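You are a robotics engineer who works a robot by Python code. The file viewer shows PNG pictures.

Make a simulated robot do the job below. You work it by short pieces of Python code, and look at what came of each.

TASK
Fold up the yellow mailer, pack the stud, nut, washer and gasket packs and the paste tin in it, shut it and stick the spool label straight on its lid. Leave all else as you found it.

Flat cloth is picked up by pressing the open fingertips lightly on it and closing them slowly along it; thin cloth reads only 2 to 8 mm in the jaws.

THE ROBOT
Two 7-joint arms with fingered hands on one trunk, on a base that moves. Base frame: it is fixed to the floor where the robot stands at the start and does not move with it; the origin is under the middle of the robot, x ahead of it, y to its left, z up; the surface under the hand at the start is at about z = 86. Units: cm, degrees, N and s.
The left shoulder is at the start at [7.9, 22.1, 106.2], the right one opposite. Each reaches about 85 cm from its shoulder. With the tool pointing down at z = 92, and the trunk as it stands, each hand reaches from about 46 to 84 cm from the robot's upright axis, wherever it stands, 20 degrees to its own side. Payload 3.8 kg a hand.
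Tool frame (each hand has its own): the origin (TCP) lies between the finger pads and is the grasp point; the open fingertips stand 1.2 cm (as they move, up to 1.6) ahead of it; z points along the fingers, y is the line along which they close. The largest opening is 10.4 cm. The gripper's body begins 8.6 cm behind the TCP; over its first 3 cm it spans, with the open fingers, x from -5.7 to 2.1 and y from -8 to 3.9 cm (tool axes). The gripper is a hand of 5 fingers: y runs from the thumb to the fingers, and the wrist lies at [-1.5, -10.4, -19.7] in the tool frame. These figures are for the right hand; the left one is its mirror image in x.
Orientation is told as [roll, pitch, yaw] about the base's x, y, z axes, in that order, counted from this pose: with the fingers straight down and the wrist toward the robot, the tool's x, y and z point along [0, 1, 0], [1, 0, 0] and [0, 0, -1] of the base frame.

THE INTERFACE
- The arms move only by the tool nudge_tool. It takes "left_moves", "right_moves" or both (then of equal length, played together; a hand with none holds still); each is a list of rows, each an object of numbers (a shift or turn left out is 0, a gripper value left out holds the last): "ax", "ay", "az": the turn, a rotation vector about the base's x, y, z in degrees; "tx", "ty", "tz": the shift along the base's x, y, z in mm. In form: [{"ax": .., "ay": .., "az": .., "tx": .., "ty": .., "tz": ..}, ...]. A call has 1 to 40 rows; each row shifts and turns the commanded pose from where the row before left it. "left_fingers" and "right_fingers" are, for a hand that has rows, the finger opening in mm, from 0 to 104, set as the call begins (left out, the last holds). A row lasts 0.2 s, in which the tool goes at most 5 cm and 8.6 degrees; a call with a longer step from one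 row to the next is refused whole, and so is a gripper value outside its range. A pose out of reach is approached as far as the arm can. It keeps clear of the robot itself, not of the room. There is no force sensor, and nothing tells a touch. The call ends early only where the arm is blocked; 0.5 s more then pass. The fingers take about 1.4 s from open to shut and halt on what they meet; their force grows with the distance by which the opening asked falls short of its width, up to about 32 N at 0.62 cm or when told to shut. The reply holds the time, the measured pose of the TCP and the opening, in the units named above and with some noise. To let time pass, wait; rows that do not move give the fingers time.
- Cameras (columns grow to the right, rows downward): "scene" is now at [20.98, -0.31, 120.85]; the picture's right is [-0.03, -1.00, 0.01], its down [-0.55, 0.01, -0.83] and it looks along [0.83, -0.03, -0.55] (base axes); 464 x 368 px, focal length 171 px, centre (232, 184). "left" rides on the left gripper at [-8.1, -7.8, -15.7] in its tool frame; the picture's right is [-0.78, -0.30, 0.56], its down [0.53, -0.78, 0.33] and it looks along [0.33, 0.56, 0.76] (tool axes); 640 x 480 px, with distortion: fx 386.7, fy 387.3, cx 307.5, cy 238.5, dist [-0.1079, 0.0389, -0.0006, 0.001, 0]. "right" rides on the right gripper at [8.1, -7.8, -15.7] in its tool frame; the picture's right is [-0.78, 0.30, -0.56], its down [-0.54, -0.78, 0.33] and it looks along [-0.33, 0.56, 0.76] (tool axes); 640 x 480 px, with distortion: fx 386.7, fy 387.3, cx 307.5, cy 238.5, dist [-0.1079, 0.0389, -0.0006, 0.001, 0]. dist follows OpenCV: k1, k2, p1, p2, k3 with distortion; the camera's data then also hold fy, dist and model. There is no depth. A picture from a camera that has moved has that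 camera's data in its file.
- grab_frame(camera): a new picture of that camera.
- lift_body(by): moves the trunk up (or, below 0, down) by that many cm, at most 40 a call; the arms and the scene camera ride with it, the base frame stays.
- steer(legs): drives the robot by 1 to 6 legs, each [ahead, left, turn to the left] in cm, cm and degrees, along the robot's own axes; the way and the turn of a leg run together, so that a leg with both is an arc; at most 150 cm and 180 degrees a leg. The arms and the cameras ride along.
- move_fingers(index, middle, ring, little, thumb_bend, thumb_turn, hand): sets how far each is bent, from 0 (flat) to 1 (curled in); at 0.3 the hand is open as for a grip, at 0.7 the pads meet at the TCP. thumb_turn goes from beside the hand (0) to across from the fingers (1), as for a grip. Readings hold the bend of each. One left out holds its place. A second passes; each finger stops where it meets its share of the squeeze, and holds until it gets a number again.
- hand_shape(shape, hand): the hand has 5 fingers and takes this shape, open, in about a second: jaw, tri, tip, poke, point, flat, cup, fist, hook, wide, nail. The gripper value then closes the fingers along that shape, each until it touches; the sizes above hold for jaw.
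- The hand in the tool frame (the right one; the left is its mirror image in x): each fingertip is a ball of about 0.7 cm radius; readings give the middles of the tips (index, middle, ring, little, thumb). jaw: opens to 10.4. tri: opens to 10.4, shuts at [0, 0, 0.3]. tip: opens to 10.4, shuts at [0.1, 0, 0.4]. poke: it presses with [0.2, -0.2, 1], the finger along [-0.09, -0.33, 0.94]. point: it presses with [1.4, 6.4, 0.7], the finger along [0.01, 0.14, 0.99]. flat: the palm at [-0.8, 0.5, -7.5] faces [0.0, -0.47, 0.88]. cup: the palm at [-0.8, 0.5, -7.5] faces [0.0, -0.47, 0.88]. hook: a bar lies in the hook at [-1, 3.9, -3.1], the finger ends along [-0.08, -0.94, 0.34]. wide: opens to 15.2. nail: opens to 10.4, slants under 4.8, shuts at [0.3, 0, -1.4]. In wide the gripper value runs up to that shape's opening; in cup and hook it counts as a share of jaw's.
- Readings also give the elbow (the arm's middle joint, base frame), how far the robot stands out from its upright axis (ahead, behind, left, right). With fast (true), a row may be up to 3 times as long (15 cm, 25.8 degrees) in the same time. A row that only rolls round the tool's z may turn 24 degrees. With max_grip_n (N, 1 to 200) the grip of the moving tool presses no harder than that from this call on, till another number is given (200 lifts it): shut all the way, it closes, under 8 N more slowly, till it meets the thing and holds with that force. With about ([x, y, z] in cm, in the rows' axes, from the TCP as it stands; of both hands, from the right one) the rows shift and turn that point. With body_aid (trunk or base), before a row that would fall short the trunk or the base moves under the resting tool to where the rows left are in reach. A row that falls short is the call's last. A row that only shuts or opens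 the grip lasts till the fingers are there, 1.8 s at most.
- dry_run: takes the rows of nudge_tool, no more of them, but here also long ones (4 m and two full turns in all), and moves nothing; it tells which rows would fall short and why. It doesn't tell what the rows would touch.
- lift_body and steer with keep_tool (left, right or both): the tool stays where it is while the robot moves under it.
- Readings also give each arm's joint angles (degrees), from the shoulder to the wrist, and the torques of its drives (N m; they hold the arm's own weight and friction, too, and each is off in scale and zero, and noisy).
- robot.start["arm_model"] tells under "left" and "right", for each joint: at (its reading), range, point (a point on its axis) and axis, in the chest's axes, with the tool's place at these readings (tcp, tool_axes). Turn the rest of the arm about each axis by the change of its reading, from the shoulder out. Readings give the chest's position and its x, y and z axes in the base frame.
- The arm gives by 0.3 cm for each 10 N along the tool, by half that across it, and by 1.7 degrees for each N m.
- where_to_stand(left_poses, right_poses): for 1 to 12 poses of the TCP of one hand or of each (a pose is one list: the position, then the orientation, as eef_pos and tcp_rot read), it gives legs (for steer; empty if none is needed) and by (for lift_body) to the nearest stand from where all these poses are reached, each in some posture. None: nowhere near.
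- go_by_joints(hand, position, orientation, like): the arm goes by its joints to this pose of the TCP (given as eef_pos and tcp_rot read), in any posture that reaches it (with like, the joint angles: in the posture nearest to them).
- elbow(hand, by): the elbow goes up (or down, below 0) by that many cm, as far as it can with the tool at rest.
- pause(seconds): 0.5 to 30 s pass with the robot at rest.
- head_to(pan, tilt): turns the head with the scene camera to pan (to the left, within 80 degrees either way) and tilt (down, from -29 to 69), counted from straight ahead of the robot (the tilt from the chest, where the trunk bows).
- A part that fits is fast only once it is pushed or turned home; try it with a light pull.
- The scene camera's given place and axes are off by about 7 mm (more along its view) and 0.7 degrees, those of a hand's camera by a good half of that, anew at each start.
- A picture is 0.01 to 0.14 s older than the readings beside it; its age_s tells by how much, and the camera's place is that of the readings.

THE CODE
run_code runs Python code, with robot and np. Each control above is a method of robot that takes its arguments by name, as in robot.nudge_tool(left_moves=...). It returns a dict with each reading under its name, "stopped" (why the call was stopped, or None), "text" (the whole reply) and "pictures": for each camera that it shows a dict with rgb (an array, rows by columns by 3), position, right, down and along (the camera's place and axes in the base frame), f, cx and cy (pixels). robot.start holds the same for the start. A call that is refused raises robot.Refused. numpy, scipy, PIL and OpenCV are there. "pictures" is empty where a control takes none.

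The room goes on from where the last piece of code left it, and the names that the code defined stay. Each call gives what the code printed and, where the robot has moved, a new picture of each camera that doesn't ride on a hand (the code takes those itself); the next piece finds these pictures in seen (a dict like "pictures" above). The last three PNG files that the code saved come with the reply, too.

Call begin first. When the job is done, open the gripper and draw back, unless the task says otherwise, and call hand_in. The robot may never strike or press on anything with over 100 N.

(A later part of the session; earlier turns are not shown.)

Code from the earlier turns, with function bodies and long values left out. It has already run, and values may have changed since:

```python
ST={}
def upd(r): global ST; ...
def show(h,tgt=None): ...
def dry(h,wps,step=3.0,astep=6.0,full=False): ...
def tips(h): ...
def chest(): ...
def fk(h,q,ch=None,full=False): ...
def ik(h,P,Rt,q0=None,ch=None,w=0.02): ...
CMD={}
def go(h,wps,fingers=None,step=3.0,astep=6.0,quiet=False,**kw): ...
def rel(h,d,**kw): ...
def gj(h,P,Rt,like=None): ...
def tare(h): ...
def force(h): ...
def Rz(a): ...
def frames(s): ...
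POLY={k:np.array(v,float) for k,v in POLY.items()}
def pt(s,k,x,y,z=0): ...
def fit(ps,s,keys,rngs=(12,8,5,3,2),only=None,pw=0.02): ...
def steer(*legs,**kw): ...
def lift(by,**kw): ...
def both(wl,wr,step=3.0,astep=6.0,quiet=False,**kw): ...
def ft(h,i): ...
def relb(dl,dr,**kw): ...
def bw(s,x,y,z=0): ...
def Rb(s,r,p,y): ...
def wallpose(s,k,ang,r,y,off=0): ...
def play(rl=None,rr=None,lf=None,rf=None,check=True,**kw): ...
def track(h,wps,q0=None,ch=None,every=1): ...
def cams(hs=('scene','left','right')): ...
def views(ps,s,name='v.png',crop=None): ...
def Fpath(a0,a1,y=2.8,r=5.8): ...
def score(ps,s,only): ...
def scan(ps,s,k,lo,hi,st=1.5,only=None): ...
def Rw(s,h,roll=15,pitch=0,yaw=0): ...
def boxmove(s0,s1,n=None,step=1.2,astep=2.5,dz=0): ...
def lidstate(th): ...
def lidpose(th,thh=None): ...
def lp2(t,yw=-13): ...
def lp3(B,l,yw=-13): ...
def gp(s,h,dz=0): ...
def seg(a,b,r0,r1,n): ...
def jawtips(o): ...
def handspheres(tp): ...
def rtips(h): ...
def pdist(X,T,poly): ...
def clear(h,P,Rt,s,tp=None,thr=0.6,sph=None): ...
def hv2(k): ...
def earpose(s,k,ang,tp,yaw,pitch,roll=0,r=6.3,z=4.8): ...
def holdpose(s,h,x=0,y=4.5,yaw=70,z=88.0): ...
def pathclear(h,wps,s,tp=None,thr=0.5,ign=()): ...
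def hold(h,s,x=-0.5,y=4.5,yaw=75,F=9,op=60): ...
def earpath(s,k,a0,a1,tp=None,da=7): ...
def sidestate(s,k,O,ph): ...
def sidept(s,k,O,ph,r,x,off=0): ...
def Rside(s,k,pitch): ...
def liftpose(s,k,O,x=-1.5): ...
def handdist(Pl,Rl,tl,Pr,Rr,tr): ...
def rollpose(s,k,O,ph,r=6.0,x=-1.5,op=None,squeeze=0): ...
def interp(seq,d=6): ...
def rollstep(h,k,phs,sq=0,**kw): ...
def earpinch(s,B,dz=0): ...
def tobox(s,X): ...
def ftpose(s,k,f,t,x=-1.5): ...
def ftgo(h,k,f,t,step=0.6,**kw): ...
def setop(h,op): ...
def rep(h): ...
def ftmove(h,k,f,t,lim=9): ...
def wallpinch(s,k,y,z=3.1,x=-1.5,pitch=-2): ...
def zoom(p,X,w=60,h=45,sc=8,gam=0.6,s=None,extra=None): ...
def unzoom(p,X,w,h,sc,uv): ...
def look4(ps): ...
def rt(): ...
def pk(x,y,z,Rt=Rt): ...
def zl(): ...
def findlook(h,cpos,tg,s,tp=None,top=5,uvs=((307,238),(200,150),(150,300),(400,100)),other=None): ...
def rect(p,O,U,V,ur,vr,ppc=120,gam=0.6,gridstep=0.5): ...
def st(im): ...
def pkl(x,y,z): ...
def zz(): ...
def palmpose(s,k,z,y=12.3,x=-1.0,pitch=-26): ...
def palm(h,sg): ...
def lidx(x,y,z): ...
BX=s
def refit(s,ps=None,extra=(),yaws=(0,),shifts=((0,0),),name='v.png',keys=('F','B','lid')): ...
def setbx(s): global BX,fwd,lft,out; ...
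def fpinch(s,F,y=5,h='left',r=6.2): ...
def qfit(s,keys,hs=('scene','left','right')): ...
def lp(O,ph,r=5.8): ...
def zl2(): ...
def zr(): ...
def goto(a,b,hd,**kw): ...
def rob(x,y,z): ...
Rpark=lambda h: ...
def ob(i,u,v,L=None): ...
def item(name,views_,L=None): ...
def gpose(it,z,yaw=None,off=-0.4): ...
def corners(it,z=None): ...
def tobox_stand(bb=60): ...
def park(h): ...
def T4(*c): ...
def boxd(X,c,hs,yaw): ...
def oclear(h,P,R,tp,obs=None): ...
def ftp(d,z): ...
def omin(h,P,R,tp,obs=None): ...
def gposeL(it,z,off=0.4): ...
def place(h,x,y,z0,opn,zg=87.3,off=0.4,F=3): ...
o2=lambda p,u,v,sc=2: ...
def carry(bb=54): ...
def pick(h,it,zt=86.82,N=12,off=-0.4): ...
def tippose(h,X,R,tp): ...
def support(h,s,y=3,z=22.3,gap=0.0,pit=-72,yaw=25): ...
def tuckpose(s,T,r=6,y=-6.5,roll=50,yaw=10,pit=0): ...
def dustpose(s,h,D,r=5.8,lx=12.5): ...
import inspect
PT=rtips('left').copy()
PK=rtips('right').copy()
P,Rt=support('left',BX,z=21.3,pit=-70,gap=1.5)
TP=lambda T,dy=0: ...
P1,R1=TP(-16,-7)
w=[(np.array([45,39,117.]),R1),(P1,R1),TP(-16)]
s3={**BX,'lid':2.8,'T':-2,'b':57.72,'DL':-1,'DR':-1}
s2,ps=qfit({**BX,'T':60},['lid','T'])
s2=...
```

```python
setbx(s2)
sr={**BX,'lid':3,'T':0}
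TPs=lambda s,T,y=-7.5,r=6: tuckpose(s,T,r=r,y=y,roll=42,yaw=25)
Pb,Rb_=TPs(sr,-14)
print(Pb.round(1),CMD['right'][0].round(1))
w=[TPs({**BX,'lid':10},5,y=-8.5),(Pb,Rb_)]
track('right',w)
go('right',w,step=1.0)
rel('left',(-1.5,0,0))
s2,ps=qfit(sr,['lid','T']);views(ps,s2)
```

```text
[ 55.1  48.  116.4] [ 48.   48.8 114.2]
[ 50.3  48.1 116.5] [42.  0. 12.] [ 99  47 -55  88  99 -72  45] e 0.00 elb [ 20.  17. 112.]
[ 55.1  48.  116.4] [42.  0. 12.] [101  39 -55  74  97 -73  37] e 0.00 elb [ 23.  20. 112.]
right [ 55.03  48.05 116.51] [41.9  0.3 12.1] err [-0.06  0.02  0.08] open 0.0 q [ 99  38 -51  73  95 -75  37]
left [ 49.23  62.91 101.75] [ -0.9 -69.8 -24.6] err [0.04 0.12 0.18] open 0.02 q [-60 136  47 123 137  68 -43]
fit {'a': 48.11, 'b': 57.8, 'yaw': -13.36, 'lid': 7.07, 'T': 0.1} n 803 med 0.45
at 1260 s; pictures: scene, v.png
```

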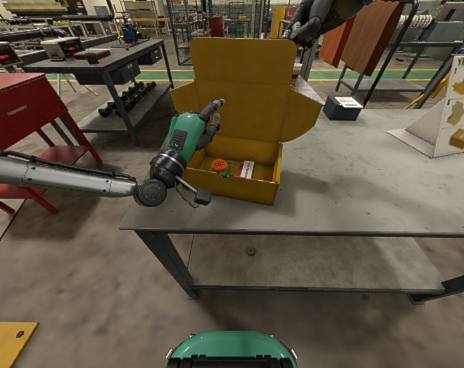

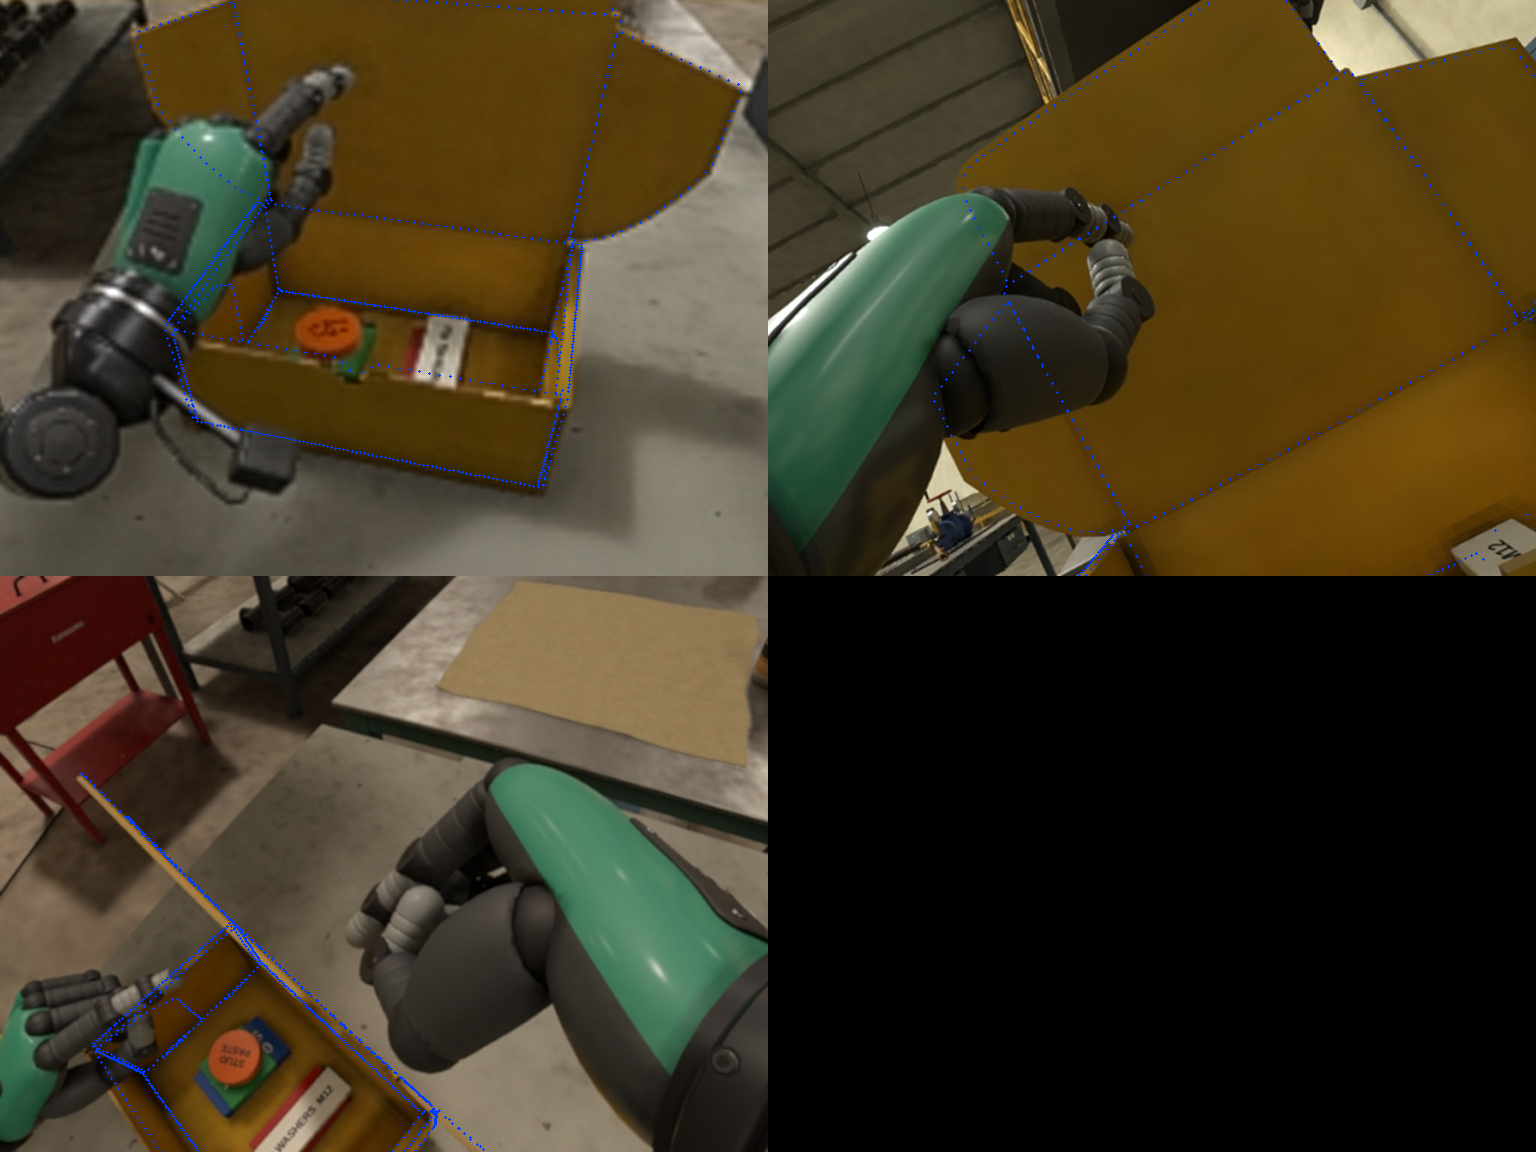

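```python
setbx(s2)
def mind(h,P,Rt,s,sph,skip=()):
    C,r,nm=sph;X=np.array(P)+(C*([-1,1,1] if h=='left' else 1))@Rt.T;F=frames(s);o={}
    for k in POLY:
        d=pdist(X,F[k],POLY[k])-r
        m=np.array([(k,n) not in skip for n in nm]);o[k]=d[m].min()
    o['table']=(X[:,2]-86-r).min()
    return o
sphT=handspheres(PT);sphK=handspheres(PK)
sw={**BX,'lid':2,'T':102}
res=[];q0=np.array(ST['left_joint angles'])
for lx in(14.5,14.0,13.5):
  X=pt(sw,'lid',lx,-6.5,0.9)
  for pit in(-70,-80,-90,-100):
    for yaw in(-10,-25,-40):
      for rl in(0,30,60,90):
        Rt=Rb(sw,0,pit,yaw)@Rz(-rl)
        P,_=tippose('left',X,Rt,PT);o=mind('left',P,Rt,sw,sphT,skip={('lid','tip0'),('lid','f0')})
        k=min(o,key=o.get)
        if o[k]>0.25:
            q,e=ik('left',P,Rt,q0);res.append((lx,pit,yaw,rl,k,round(o[k],2),round(e,2),q.round().astype(int),Rt[:,1].round(2)))
for r in res: print(*r)
```

```text
14.0 -90 -25 60 T 0.27 11.59 [-65 146  64 122 161  74  -2] [0.54 0.68 0.5 ]
14.0 -90 -40 60 T 0.41 7.54 [-65 146  61 119 152  65   7] [0.69 0.52 0.5 ]
13.5 -90 -10 60 T 0.69 16.22 [-65 146  63 123 163  83  -6] [0.34 0.8  0.5 ]
13.5 -90 -25 60 T 0.76 11.75 [-65 146  63 122 161  74  -1] [0.54 0.68 0.5 ]
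13.5 -90 -40 60 T 0.9 7.72 [-65 146  60 119 152  65   8] [0.69 0.52 0.5 ]
at 1260 s; pictures: none, as the robot has not moved
```

```python
sw={**BX,'lid':4}
def SP(s,lx,y=-6.5,pit=-72,yaw=-20,gap=0): return tippose('left',pt(s,'lid',lx,y,0.85+gap),Rb(s,0,pit,yaw),PT)
q=np.array(ST['left_joint angles']);qr=np.array(ST['right_joint angles'])
LX=lambda T: float(np.interp(T,[40,60,80,102],[15.0,14.4,13.6,12.4]))
for T in(0,20,40,60,80,102):
    s={**sw,'T':T};P,Rt=SP(s,LX(T));q,e=ik('left',P,Rt,q)
    P2,R2=tuckpose(s,T,r=6.3,y=-7.5,roll=42,yaw=22);qr,e2=ik('right',P2,R2,qr)
    print(T,P.round(1),q.round(),round(e,2),clear('left',P,Rt,s,PT,thr=0.6));print('     R',P2.round(1),qr.round(),round(e2,2),clear('right',P2,R2,s,PK,thr=0.6))
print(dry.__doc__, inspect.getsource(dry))
```

```text
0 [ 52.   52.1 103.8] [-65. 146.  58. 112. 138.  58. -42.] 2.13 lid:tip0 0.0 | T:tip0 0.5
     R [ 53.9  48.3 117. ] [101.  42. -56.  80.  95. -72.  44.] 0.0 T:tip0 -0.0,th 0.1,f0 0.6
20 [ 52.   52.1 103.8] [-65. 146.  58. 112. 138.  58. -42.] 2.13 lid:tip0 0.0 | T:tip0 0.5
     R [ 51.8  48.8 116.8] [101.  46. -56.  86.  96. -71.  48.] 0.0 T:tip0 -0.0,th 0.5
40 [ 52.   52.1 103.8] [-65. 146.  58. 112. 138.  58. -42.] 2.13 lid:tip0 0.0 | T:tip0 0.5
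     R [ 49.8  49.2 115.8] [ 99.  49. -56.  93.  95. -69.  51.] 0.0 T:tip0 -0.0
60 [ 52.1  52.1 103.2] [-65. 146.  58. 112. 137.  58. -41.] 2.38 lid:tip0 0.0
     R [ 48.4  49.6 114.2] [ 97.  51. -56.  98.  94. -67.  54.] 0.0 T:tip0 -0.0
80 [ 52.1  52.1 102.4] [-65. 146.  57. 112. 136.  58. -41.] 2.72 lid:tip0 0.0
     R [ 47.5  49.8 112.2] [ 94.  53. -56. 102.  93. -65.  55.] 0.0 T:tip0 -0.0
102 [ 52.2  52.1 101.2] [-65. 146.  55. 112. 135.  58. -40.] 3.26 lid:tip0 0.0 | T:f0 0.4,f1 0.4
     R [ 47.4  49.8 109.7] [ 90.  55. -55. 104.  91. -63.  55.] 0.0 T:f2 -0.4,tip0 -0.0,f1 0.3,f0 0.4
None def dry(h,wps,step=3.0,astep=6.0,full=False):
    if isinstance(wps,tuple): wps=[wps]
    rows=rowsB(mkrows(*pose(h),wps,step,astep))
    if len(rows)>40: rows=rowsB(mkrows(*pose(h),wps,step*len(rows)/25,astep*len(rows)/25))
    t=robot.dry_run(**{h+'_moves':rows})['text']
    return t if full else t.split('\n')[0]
at 1260 s; pictures: none, as the robot has not moved
```

```python
print(ST['left_elbow'] if 'left_elbow' in ST else [k for k in ST])
s={**sw,'T':40};P,Rt=SP(s,15)
for q0 in([22,24,-26,123,-17,-18,43],[58,52,-66,123,130,40,-75],[80,40,-80,110,130,40,-75]):
    q,e=ik('left',P,Rt,q0);print(q.round(),round(e,2),fk('left',q,chest(),True)[2][3].round())
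print(fk('left',np.array(ST['left_joint angles']),chest(),True)[2][3].round())
print(dry('left',[(CMD['left'][0]+[-1,0,0],Rt),SP(s,15,gap=1.5)],full=True))
```

```text
[57.23, 83.41, 116.35]
[ 42.  20. -43. 109. -34. -19.  66.] 0.0 [14. 88. 88.]
[ 67.  34. -71. 109. 130.  35. -75.] 0.0 [20. 95. 97.]
[ 68.  34. -72. 109. 130.  36. -74.] 0.0 [20. 95. 97.]
[ 19.  99. 116.]
left hand would fall short: row 6 (row 6: joint 1, 2 at its end (1 is at the shoulder); short by 1.7 cm and 0.0 degrees; another posture of the arm reaches the last pose; with body_aid the robot looks for a place from which the rows are in reach)
left fingertips at the last pose, as now bent (base frame): [[67.1, 25.5, 109.5], [64.9, 33.1, 104.5], [65.8, 34.5, 104.4], [66.6, 35.5, 104.6], [64.8, 28.2, 107.2]]
at 1260 s; pictures: scene
```

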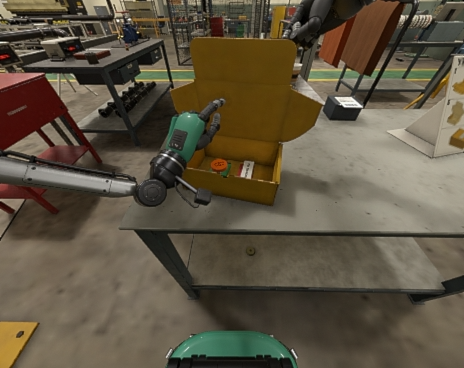

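```python
Rt=CMD['left'][1]
w=[(np.array([46,68,106.]),Rt),(np.array([43,76,110.]),Rt)]
print(pathclear('left',w,BX,thr=1.0));go('left',w)
Pp=np.array([44,68,110.]);Rp=Rb(BX,0,-70,-20)
for q0 in([22,24,-26,123,-17,-18,43],[58,52,-66,123,130,40,-75]):
    q,e=ik('left',Pp,Rp,q0);print(q.round(),round(e,2))
    qa=np.array(ST['left_joint angles'])
    for t in np.linspace(0,1,7):
        p,r=fk('left',qa+(q-qa)*t,chest());print('   ',round(t,2),p.round(1),clear('left',p,r,BX,PT,thr=4))
```

```text
True
left [ 43.03  75.73 110.18] [ -0.7 -69.9 -24.8] err [ 0.03 -0.27  0.18] open 0.02 q [-31  90  34 140 130  33 -49]
[ 25.  49. -16. 136.   8. -18.  48.] 0.0
    0.0 [ 43.   75.7 110.1] 
    0.17 [ 41.1  75.1 111.2] 
    0.33 [ 39.8  74.1 110.6] 
    0.5 [ 39.6  72.9 109.2] 
    0.67 [ 40.5  71.5 108.1] 
    0.83 [ 42.1  69.9 108.1] 
    1.0 [ 44.  68. 110.] 
[ 80.  75. -77. 136. 135.  31. -57.] 0.0
    0.0 [ 43.   75.7 110.1] 
    0.17 [ 43.5  77.1 110.1] 
    0.33 [ 43.9  77.3 110.2] 
    0.5 [ 44.2  76.2 110.2] 
    0.67 [ 44.4  73.9 110.3] 
    0.83 [ 44.3  70.9 110.3] 
    1.0 [ 44.  68. 110.]
at 1262 s; pictures: scene
```

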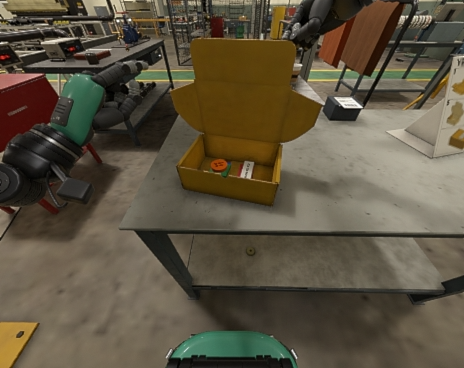

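```python
gj('left',Pp,Rp,[60,55,-60,136,125,20,-50])
print(ST['left_elbow'])
w=[(np.array([47,56,105.5]),Rp),SP(sw,15,gap=1.5)]
print(dry('left',w,full=True));print(pathclear('left',w,BX,thr=0.5))
```

```text
left [ 44.15  68.1  110.07] [ -1.  -70.1 -32.3] err [0.15 0.1  0.07] open 0.02 q [ 63  73 -58 136 139  28 -64]
[48.97, 96.17, 105.34]
every row is in reach
left fingertips at the last pose, as now bent (base frame): [[67.0, 25.5, 109.5], [64.9, 33.2, 104.7], [65.8, 34.5, 104.6], [66.6, 35.5, 104.7], [64.7, 28.3, 107.3]]
True
at 1266 s; pictures: scene
```

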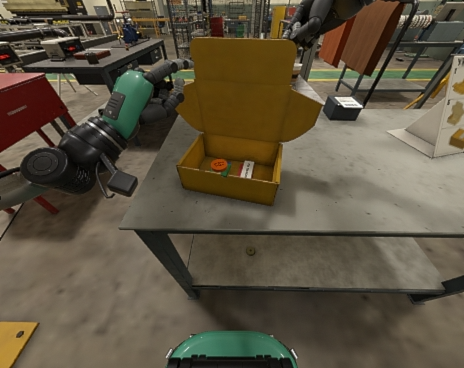

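```python
go('left',w)
s2,ps=qfit(BX,['lid','T'])
sw={**s2,'lid':s2['lid']-2}
TQ=lambda s,T,y=-8.0: tuckpose(s,T,r=6.3,y=y,roll=42,yaw=22)
both([SP(sw,15,y=-7)],[TQ(sw,-10)],step=1)
tare('left');tare('right')
go('right',[TQ(sw,T) for T in range(0,31,10)],step=0.7)
print(force('left').round(1),force('right').round(1))
s2,ps=qfit({**sw,'T':25},['lid','T']);views(ps,s2)
```

```text
left [ 50.46  52.52 103.83] [  0.3 -71.9 -33.9] err [-0.11  0.05  0.17] open 0.02 q [ 65  36 -71 112 131  36 -76]
fit {'a': 48.13, 'b': 57.85, 'yaw': -13.38, 'lid': 7.17, 'T': 0.03} n 873 med 0.45
left [ 51.41  51.71 103.76] [  0.3 -71.9 -33.9] err [-0.22 -0.05  0.04] open 0.02 q [ 66  34 -71 109 131  35 -76]
right [ 54.46  47.58 116.92] [41.9  0.2  8.5] err [ 0.05 -0.11  0.06] open 0.0 q [100  41 -53  78  94 -73  43]
right [ 50.41  48.56 116.4 ] [42.   0.1  8.6] err [ 0.18 -0.14  0.12] open 0.0 q [ 97  46 -52  90  93 -72  50]
[-6.8  1.8  0.5] [ 2.7 -1.1  2.6]
fit {'a': 47.74, 'b': 57.92, 'yaw': -13.84, 'lid': 4.94, 'T': 22.92} n 760 med 0.47
at 1271 s; pictures: scene, v.png
```

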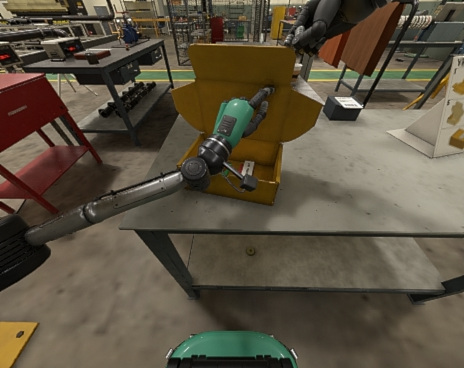

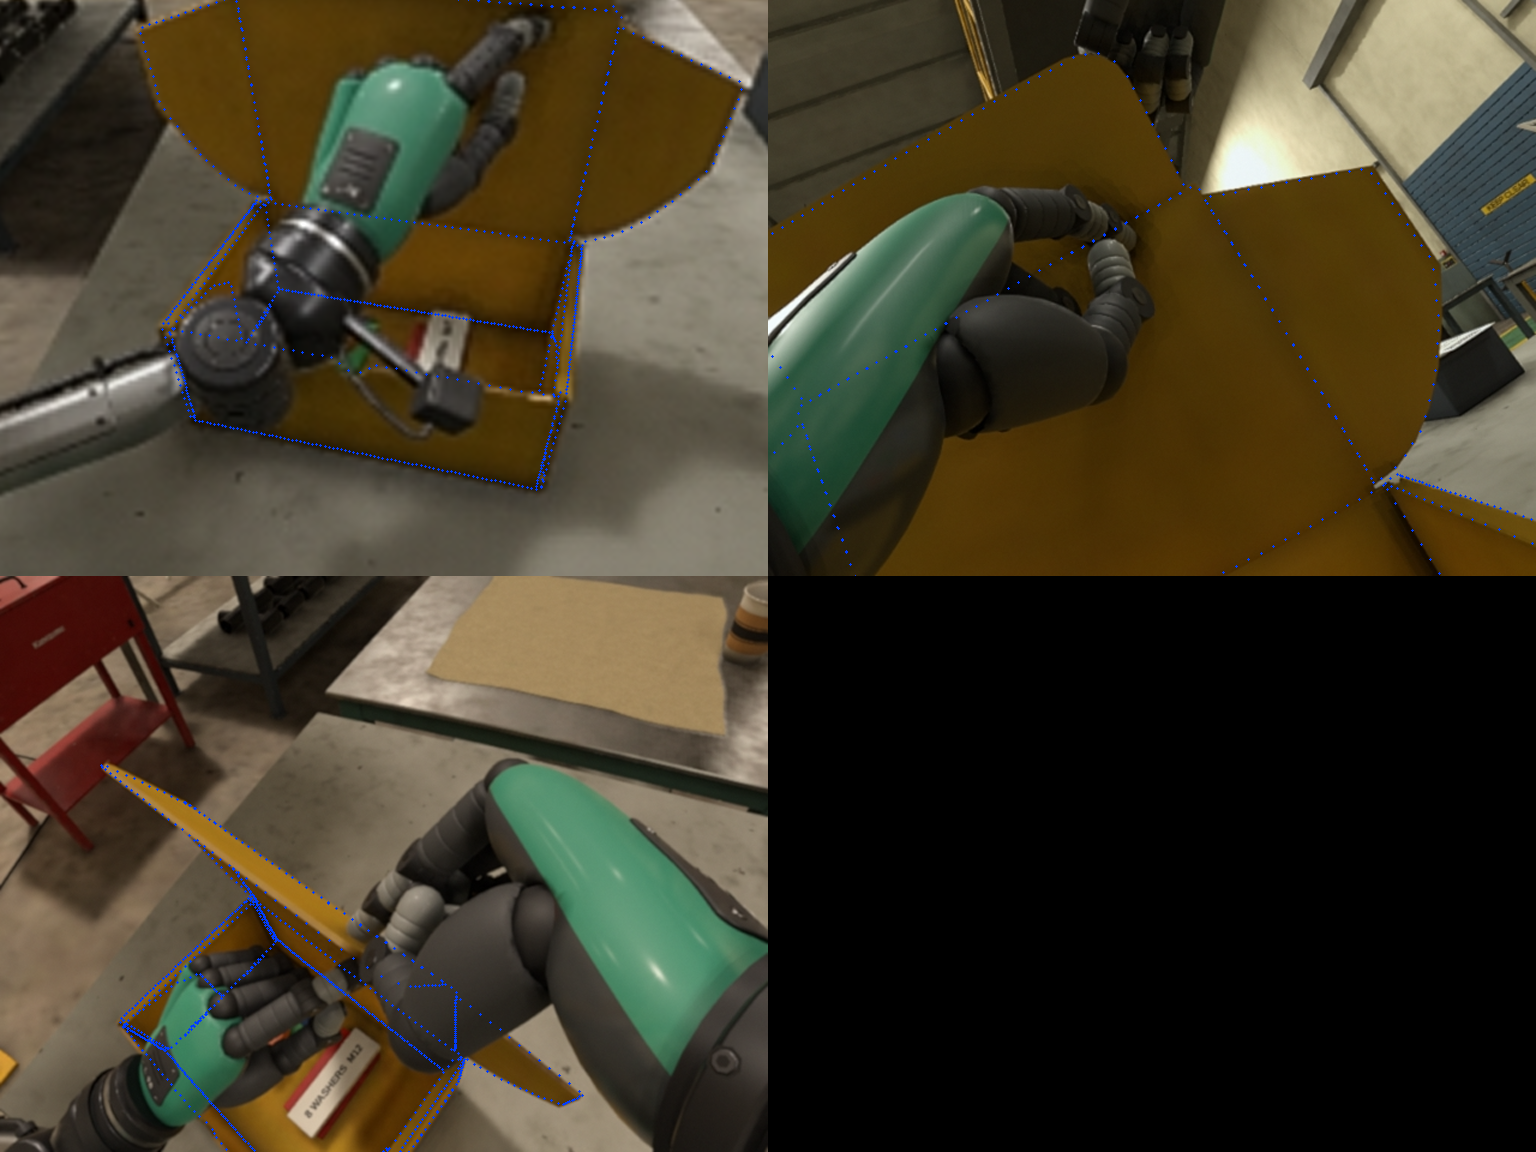

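```python
sw=dict(s2)
def tipin(h,s,k):
    T_=frames(s)[k];return ((tips(h)[0]-T_[:3,3])@T_[:3,:3]).round(2)
print(tipin('left',sw,'lid'),tipin('right',sw,'T'))
Ts=[35,45,55,65]
both([SP(sw,LX(T+5),y=-7,gap=float(tipin('left',sw,'lid')[2]-0.85)) for T in Ts],[tuckpose(sw,T,r=6.0,y=-8.0,roll=42,yaw=22) for T in Ts],step=0.6)
print(force('left').round(1),force('right').round(1))
s2,ps=qfit({**sw,'T':62},['lid','T']);views(ps,s2)
print(tipin('left',s2,'lid'),tipin('right',s2,'T'))
```

```text
[15.13 -7.11  0.95] [ 5.84 -7.98 -0.84]
left [ 50.76  51.72 102.8 ] [  2.1 -72.4 -36.3] err [-0.49 -0.07  0.08] open 0.0 q [ 64  34 -71 110 127  35 -74]
right [ 47.47  49.21 113.69] [41.9  0.1  8. ] err [-0.02 -0.09  0.2 ] open 0.0 q [ 92  52 -51 101  92 -69  55]
[-7.7  3.1  1.3] [ 0.4 -0.1  3.6]
fit {'a': 48.42, 'b': 57.46, 'yaw': -11.54, 'lid': 10.57, 'T': 52.24} n 657 med 0.44
[14.79 -7.13  1.01] [ 6.78 -8.37 -0.74]
at 1273 s; pictures: scene, v.png
```

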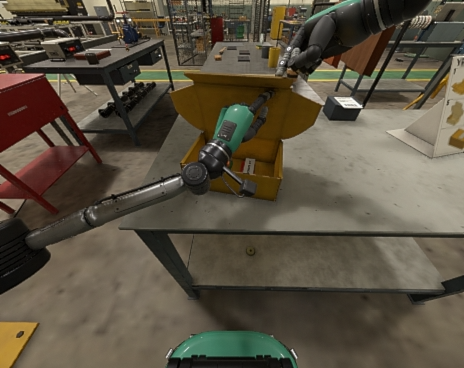

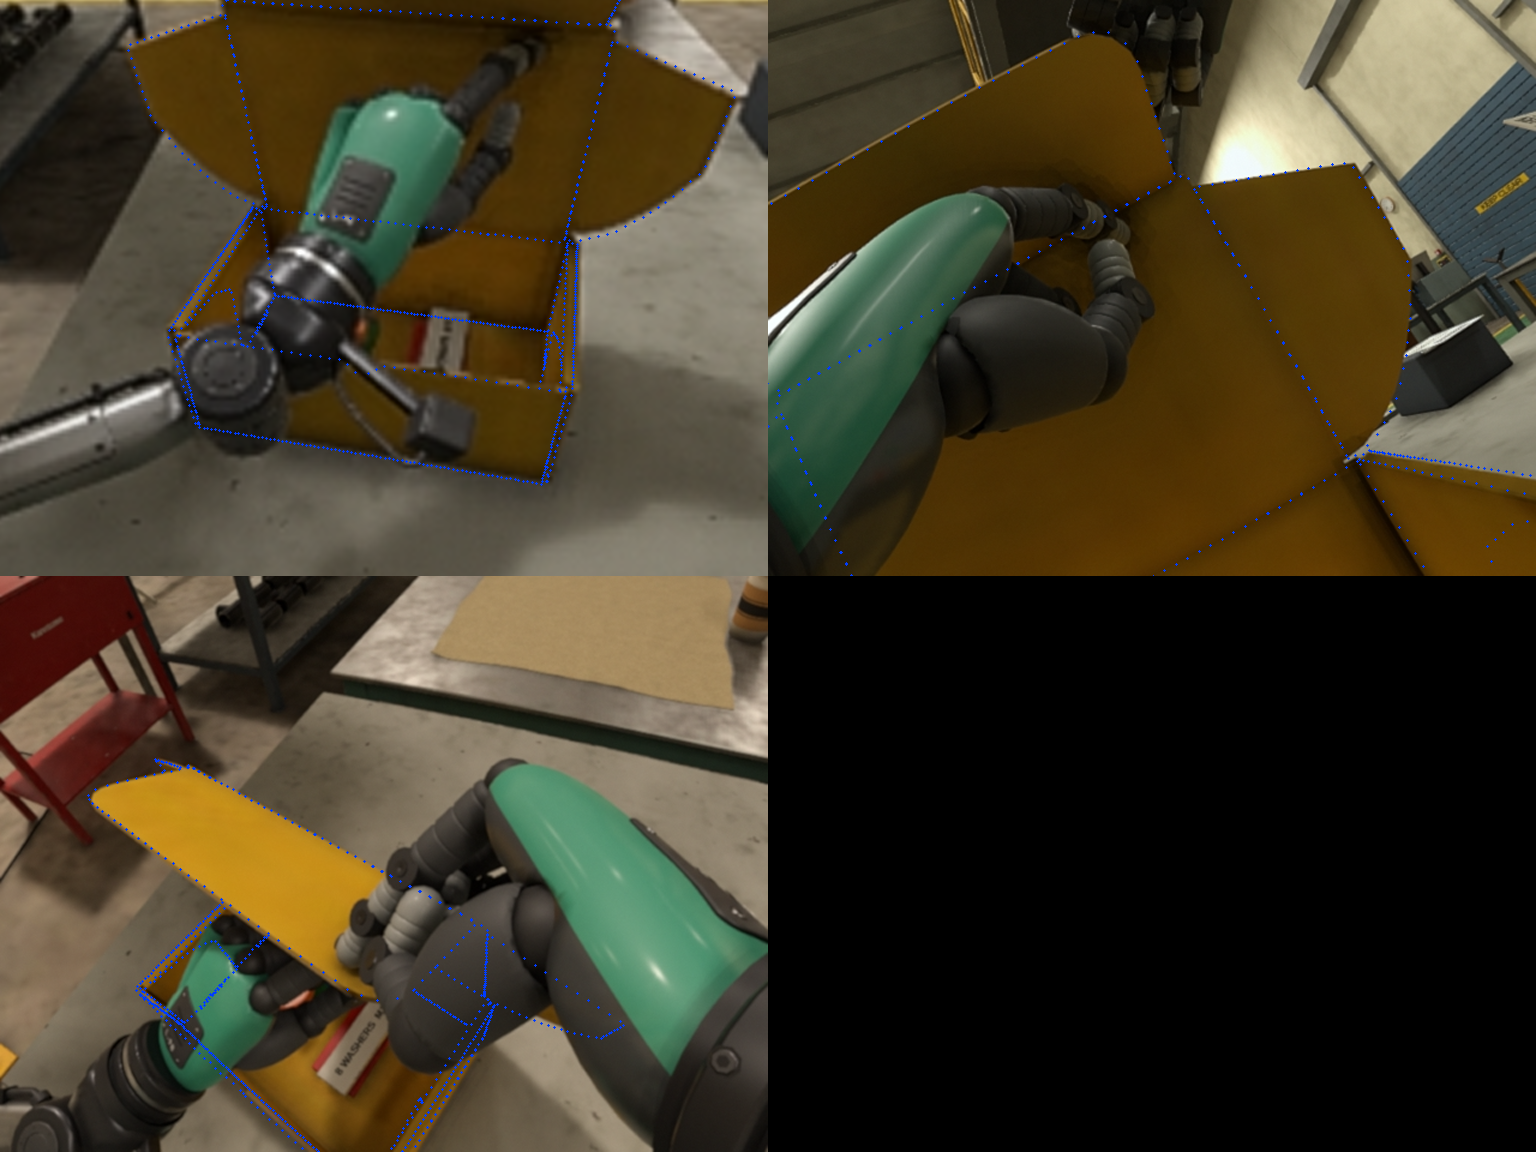

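```python
sw=dict(s2)
go('right',[tuckpose({**sw,'lid':l},T,r=6.3,y=-8.2,roll=42,yaw=20) for l,T in((10,40),(9,25),(8,8))],step=1)
rel('left',(-1.2,0.3,0))
s2,ps=qfit({**sw,'lid':8,'T':20},['lid','T']);views(ps,s2)
print(tipin('left',s2,'lid'),tipin('right',s2,'T'))
for lid in(6,2,-3):
  for lx in(13.2,12.4,11.6):
    for pit in(-70,-75,-80):
        s={**s2,'lid':lid,'T':102};P,Rt=SP(s,lx,y=-7,pit=pit,yaw=-20)
        o=mind('left',P,Rt,s,sphT,skip={('lid','tip0'),('lid','f0')});print(lid,lx,pit,'T %.1f'%o['T'],'walls %.1f'%min(v for k,v in o.items() if k not in('T','lid')),end=' | ')
    print()
```

```text
right [ 51.91  47.88 116.71] [42.1  0.2  8.7] err [-0.05 -0.05 -0.14] open 0.0 q [ 98  45 -52  85  94 -73  47]
left [ 49.83  51.94 102.77] [  1.3 -71.8 -35.1] err [-0.21 -0.15  0.05] open 9.62 q [ 64  35 -71 112 129  36 -76]
fit {'a': 48.92, 'b': 57.31, 'yaw': -11.41, 'lid': 7.33, 'T': 21.56} n 700 med 0.45
[14.63 -7.15  3.28] [ 6.39 -8.16 -1.59]
6 13.2 -70 T -0.9 walls 2.9 | 6 13.2 -75 T -0.4 walls 1.2 | 6 13.2 -80 T -0.0 walls -0.5 | 
6 12.4 -70 T -0.1 walls 2.1 | 6 12.4 -75 T 0.4 walls 0.5 | 6 12.4 -80 T 0.8 walls -1.2 | 
6 11.6 -70 T 0.6 walls 1.3 | 6 11.6 -75 T 1.2 walls -0.3 | 6 11.6 -80 T 1.5 walls -2.0 | 
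2 13.2 -70 T -0.4 walls 2.6 | 2 13.2 -75 T -0.1 walls 0.7 | 2 13.2 -80 T 0.2 walls -1.1 | 
2 12.4 -70 T 0.3 walls 2.0 | 2 12.4 -75 T 0.7 walls 0.1 | 2 12.4 -80 T 1.0 walls -1.6 | 
2 11.6 -70 T 1.1 walls 1.3 | 2 11.6 -75 T 1.5 walls -0.4 | 2 11.6 -80 T 1.8 walls -1.9 | 
-3 13.2 -70 T -0.1 walls 2.2 | -3 13.2 -75 T 0.2 walls 0.2 | -3 13.2 -80 T 0.5 walls -1.7 | 
-3 12.4 -70 T 0.6 walls 1.4 | -3 12.4 -75 T 1.0 walls -0.5 | -3 12.4 -80 T 1.3 walls -2.4 | 
-3 11.6 -70 T 1.4 walls 0.8 | -3 11.6 -75 T 1.8 walls -1.1 | -3 11.6 -80 T 2.1 walls -2.9 |
at 1276 s; pictures: scene, v.png
```

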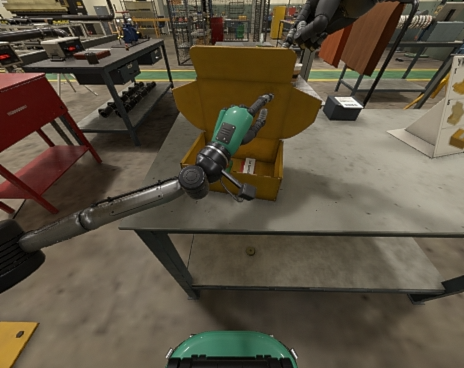

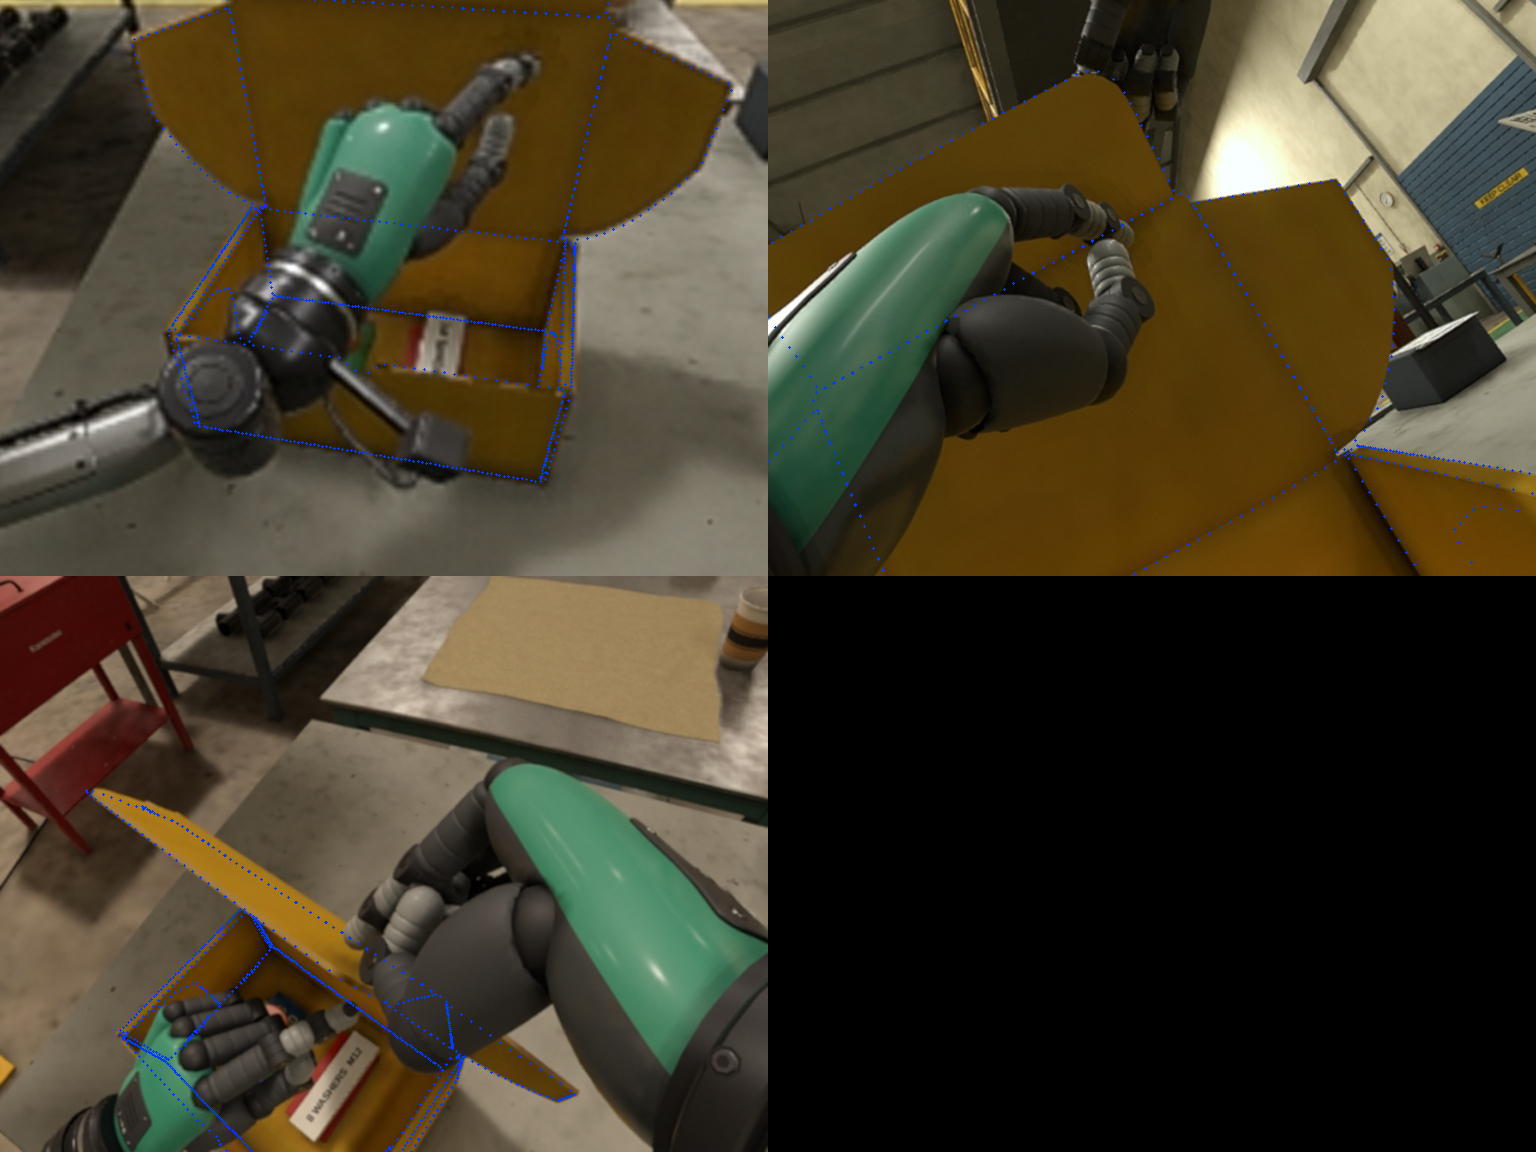

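```python
sw={**s2,'lid':4}
qr=np.array(ST['right_joint angles'])
for roll,yaw,pit in((42,20,0),(42,20,15),(42,20,-15),(25,20,0),(25,20,15),(25,20,-15),(30,35,0),(30,5,0)):
    out=[]
    for T in(20,60,104):
        s={**sw,'T':T};P,Rt=tuckpose(s,T,r=6,y=-8,roll=roll,yaw=yaw,pit=pit)
        o=mind('right',P,Rt,s,sphK,skip={('T','tip0'),('T','f0')});q,e=ik('right',P,Rt,qr);out.append('%.1f e%.1f'%(min(o.values()),e))
    print(roll,yaw,pit,out,q.round())
```

```text
42 20 0 ['0.4 e0.0', '1.8 e0.0', '-0.3 e0.0'] [ 89.  54. -54. 101.  92. -64.  51.]
42 20 15 ['1.0 e0.0', '1.9 e0.0', '-0.8 e0.0'] [ 98.  48. -62.  89. 101. -75.  53.]
42 20 -15 ['-0.0 e0.0', '1.1 e0.0', '0.3 e0.0'] [ 77.  58. -45. 110.  82. -51.  49.]
25 20 0 ['0.6 e0.0', '2.1 e0.0', '0.9 e0.0'] [105.  50. -68. 100.  87. -72.  52.]
25 20 15 ['1.2 e0.0', '2.7 e0.0', '0.0 e0.0'] [112.  42. -75.  85.  98. -82.  49.]
25 20 -15 ['0.2 e0.0', '1.4 e0.0', '1.6 e0.0'] [ 95.  56. -61. 112.  73. -61.  55.]
30 35 0 ['0.8 e0.0', '2.2 e0.0', '0.2 e0.0'] [ 98.  47. -60.  90.  99. -72.  31.]
30 5 0 ['0.5 e0.0', '1.9 e0.0', '1.0 e0.0'] [105.  53. -69. 107.  77. -71.  74.]
at 1276 s; pictures: none, as the robot has not moved
```

```python
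TR=lambda s,T,r=6: tuckpose(s,T,r=r,y=-8,roll=np.interp(T,[10,60],[35,25]),yaw=18,pit=np.interp(T,[10,104],[5,-8]))
both([SP(sw,12.0,y=-7.3,pit=-71,gap=1.5),SP(sw,12.0,y=-7.3,pit=-71)],[TR(sw,8),TR(sw,10)],step=1)
go('right',[TR(sw,T) for T in range(20,81,10)],step=0.7)
s2,ps=qfit({**sw,'lid':7,'T':75},['lid','T']);views(ps,s2)
print(tipin('left',s2,'lid'),tipin('right',s2,'T'))
```

```text
left [ 52.85  50.76 100.73] [  0.8 -70.8 -32.5] err [-0.14 -0.24 -0.07] open 9.62 q [ 64  30 -71 104 127  36 -75]
right [ 53.91  47.58 116.82] [35.1  5.1  6.7] err [ 0.03 -0.12  0.07] open 0.0 q [105  38 -56  74  90 -81  45]
right [ 48.67  48.72 112.58] [25.2 -5.1  6.5] err [-0.06 -0.04  0.31] open 0.0 q [100  49 -59 102  80 -75  54]
fit {'a': 49.68, 'b': 56.98, 'yaw': -8.23, 'lid': 11.25, 'T': 65.37} n 906 med 0.5
[12.48 -7.79  0.91] [ 5.38 -7.98 -0.74]
at 1281 s; pictures: scene, v.png
```

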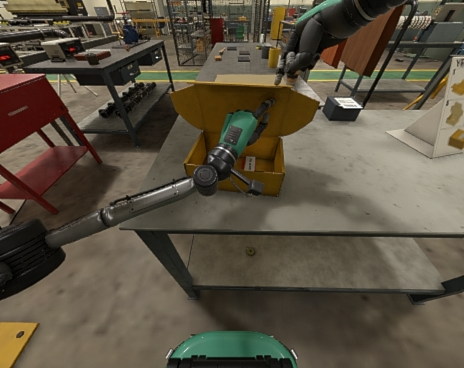

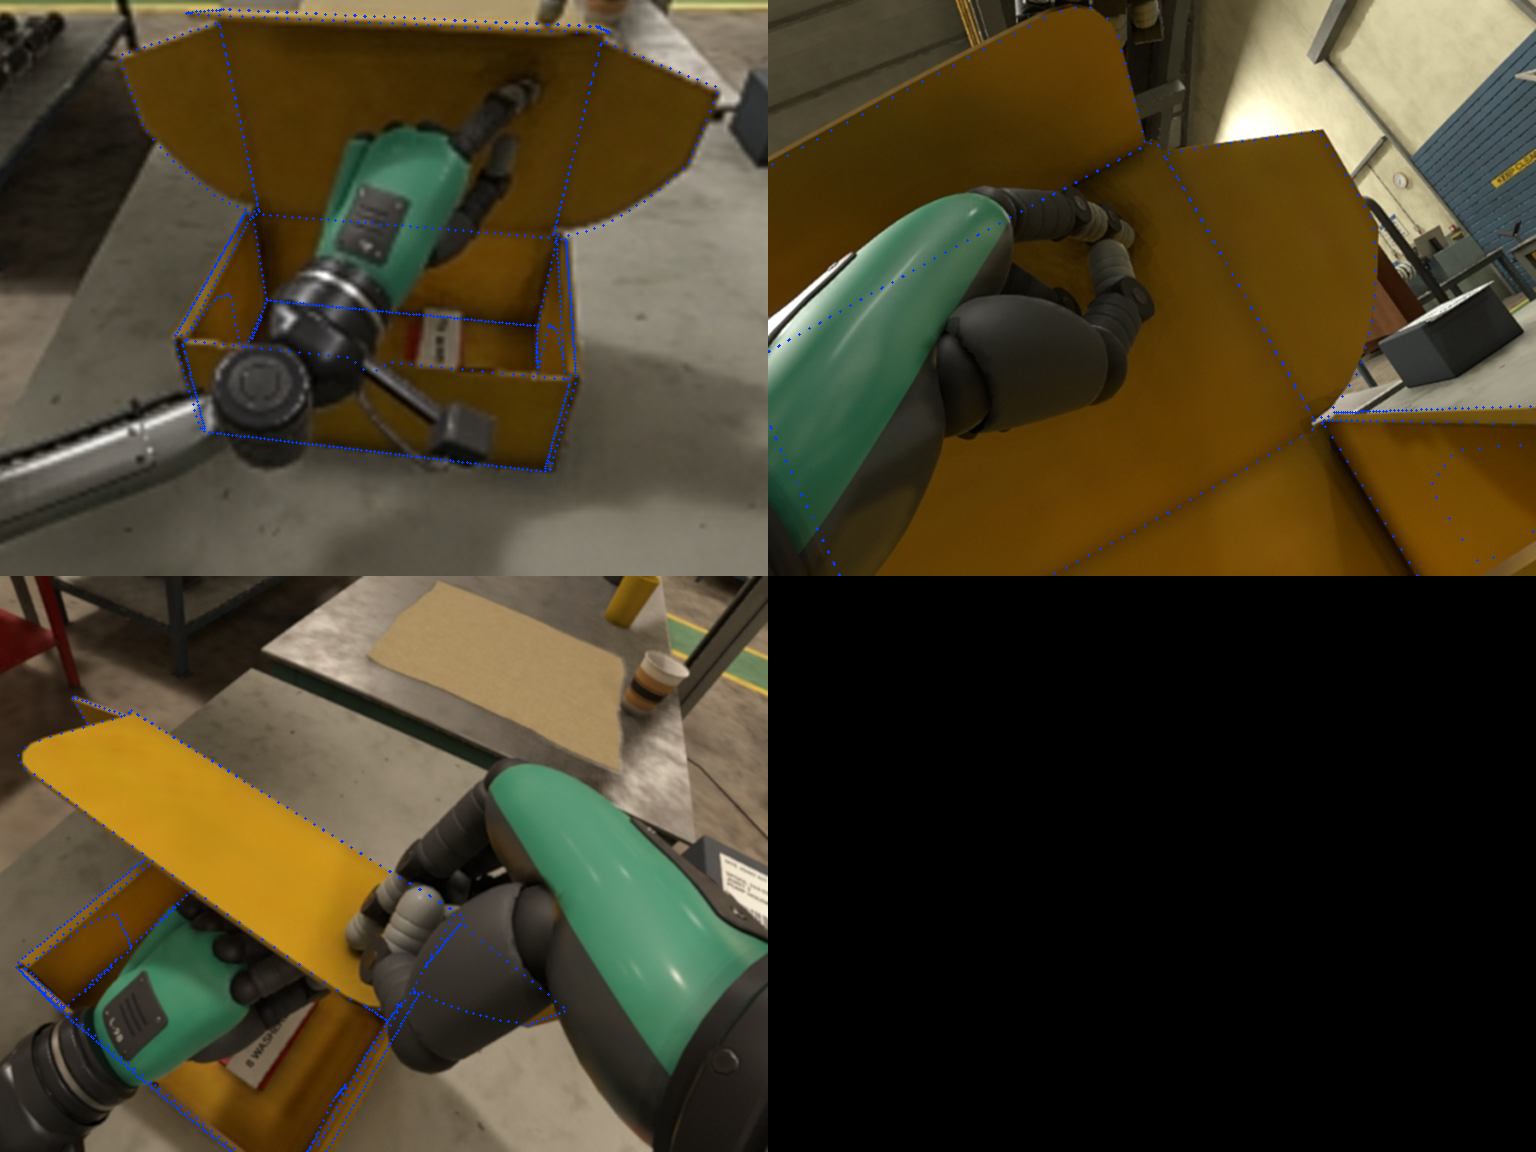

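```python
sw=dict(s2)
Ts=[75,85,95,101];Ls=[11,10,8,7]
Rl=CMD['left'][1];Rr=CMD['right'][1]
X0l=pt(sw,'lid',12.45,-7.79,0.91);X0r=pt(sw,'T',5.38,-7.98,-0.74)
wl=[(CMD['left'][0]+pt({**sw,'lid':l},'lid',12.45,-7.79,0.91)-X0l,Rl) for l in Ls]
wr=[(CMD['right'][0]+pt({**sw,'lid':l,'T':T},'T',5.38,-7.98,-0.74)-X0r,Rr) for l,T in zip(Ls,Ts)]
for (l,T,a,b) in zip(Ls,Ts,wl,wr): print(T,clear('left',*a,{**sw,'lid':l,'T':T},PT),'||',clear('right',*b,{**sw,'lid':l,'T':T},PK))
both(wl,wr,step=0.6)
s2,ps=qfit({**sw,'lid':8,'T':97},['lid','T']);views(ps,s2)
print(tipin('left',s2,'lid'),tipin('right',s2,'T'))
```

```text
75 lid:tip0 -0.3,f0 0.3 || T:tip0 -0.4,f0 0.4
85 lid:tip0 -0.3,f0 0.3 || T:tip0 -0.3,f0 0.4
95 lid:tip0 -0.3,f0 0.3 || T:tip0 -0.3,f0 0.3
101 lid:tip0 -0.3,f0 0.3 | T:f1 0.1,f0 0.3,f2 0.6 || T:tip0 -0.3,f0 0.3
left [ 53.62  50.8  100.89] [  1.8 -71.1 -33.3] err [-0.26 -0.07 -0.13] open 0.0 q [ 64  29 -71 102 126  35 -74]
right [ 49.51  48.58 109.94] [25.2 -4.8  6.6] err [-0.1  -0.05  0.41] open 0.0 q [ 96  50 -60 103  78 -72  54]
fit {'a': 49.73, 'b': 56.96, 'yaw': -7.98, 'lid': 6.73, 'T': 103.26} n 820 med 0.44
[12.37 -7.7   0.9 ] [ 5.66 -7.99 -1.3 ]
at 1282 s; pictures: scene, v.png
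```

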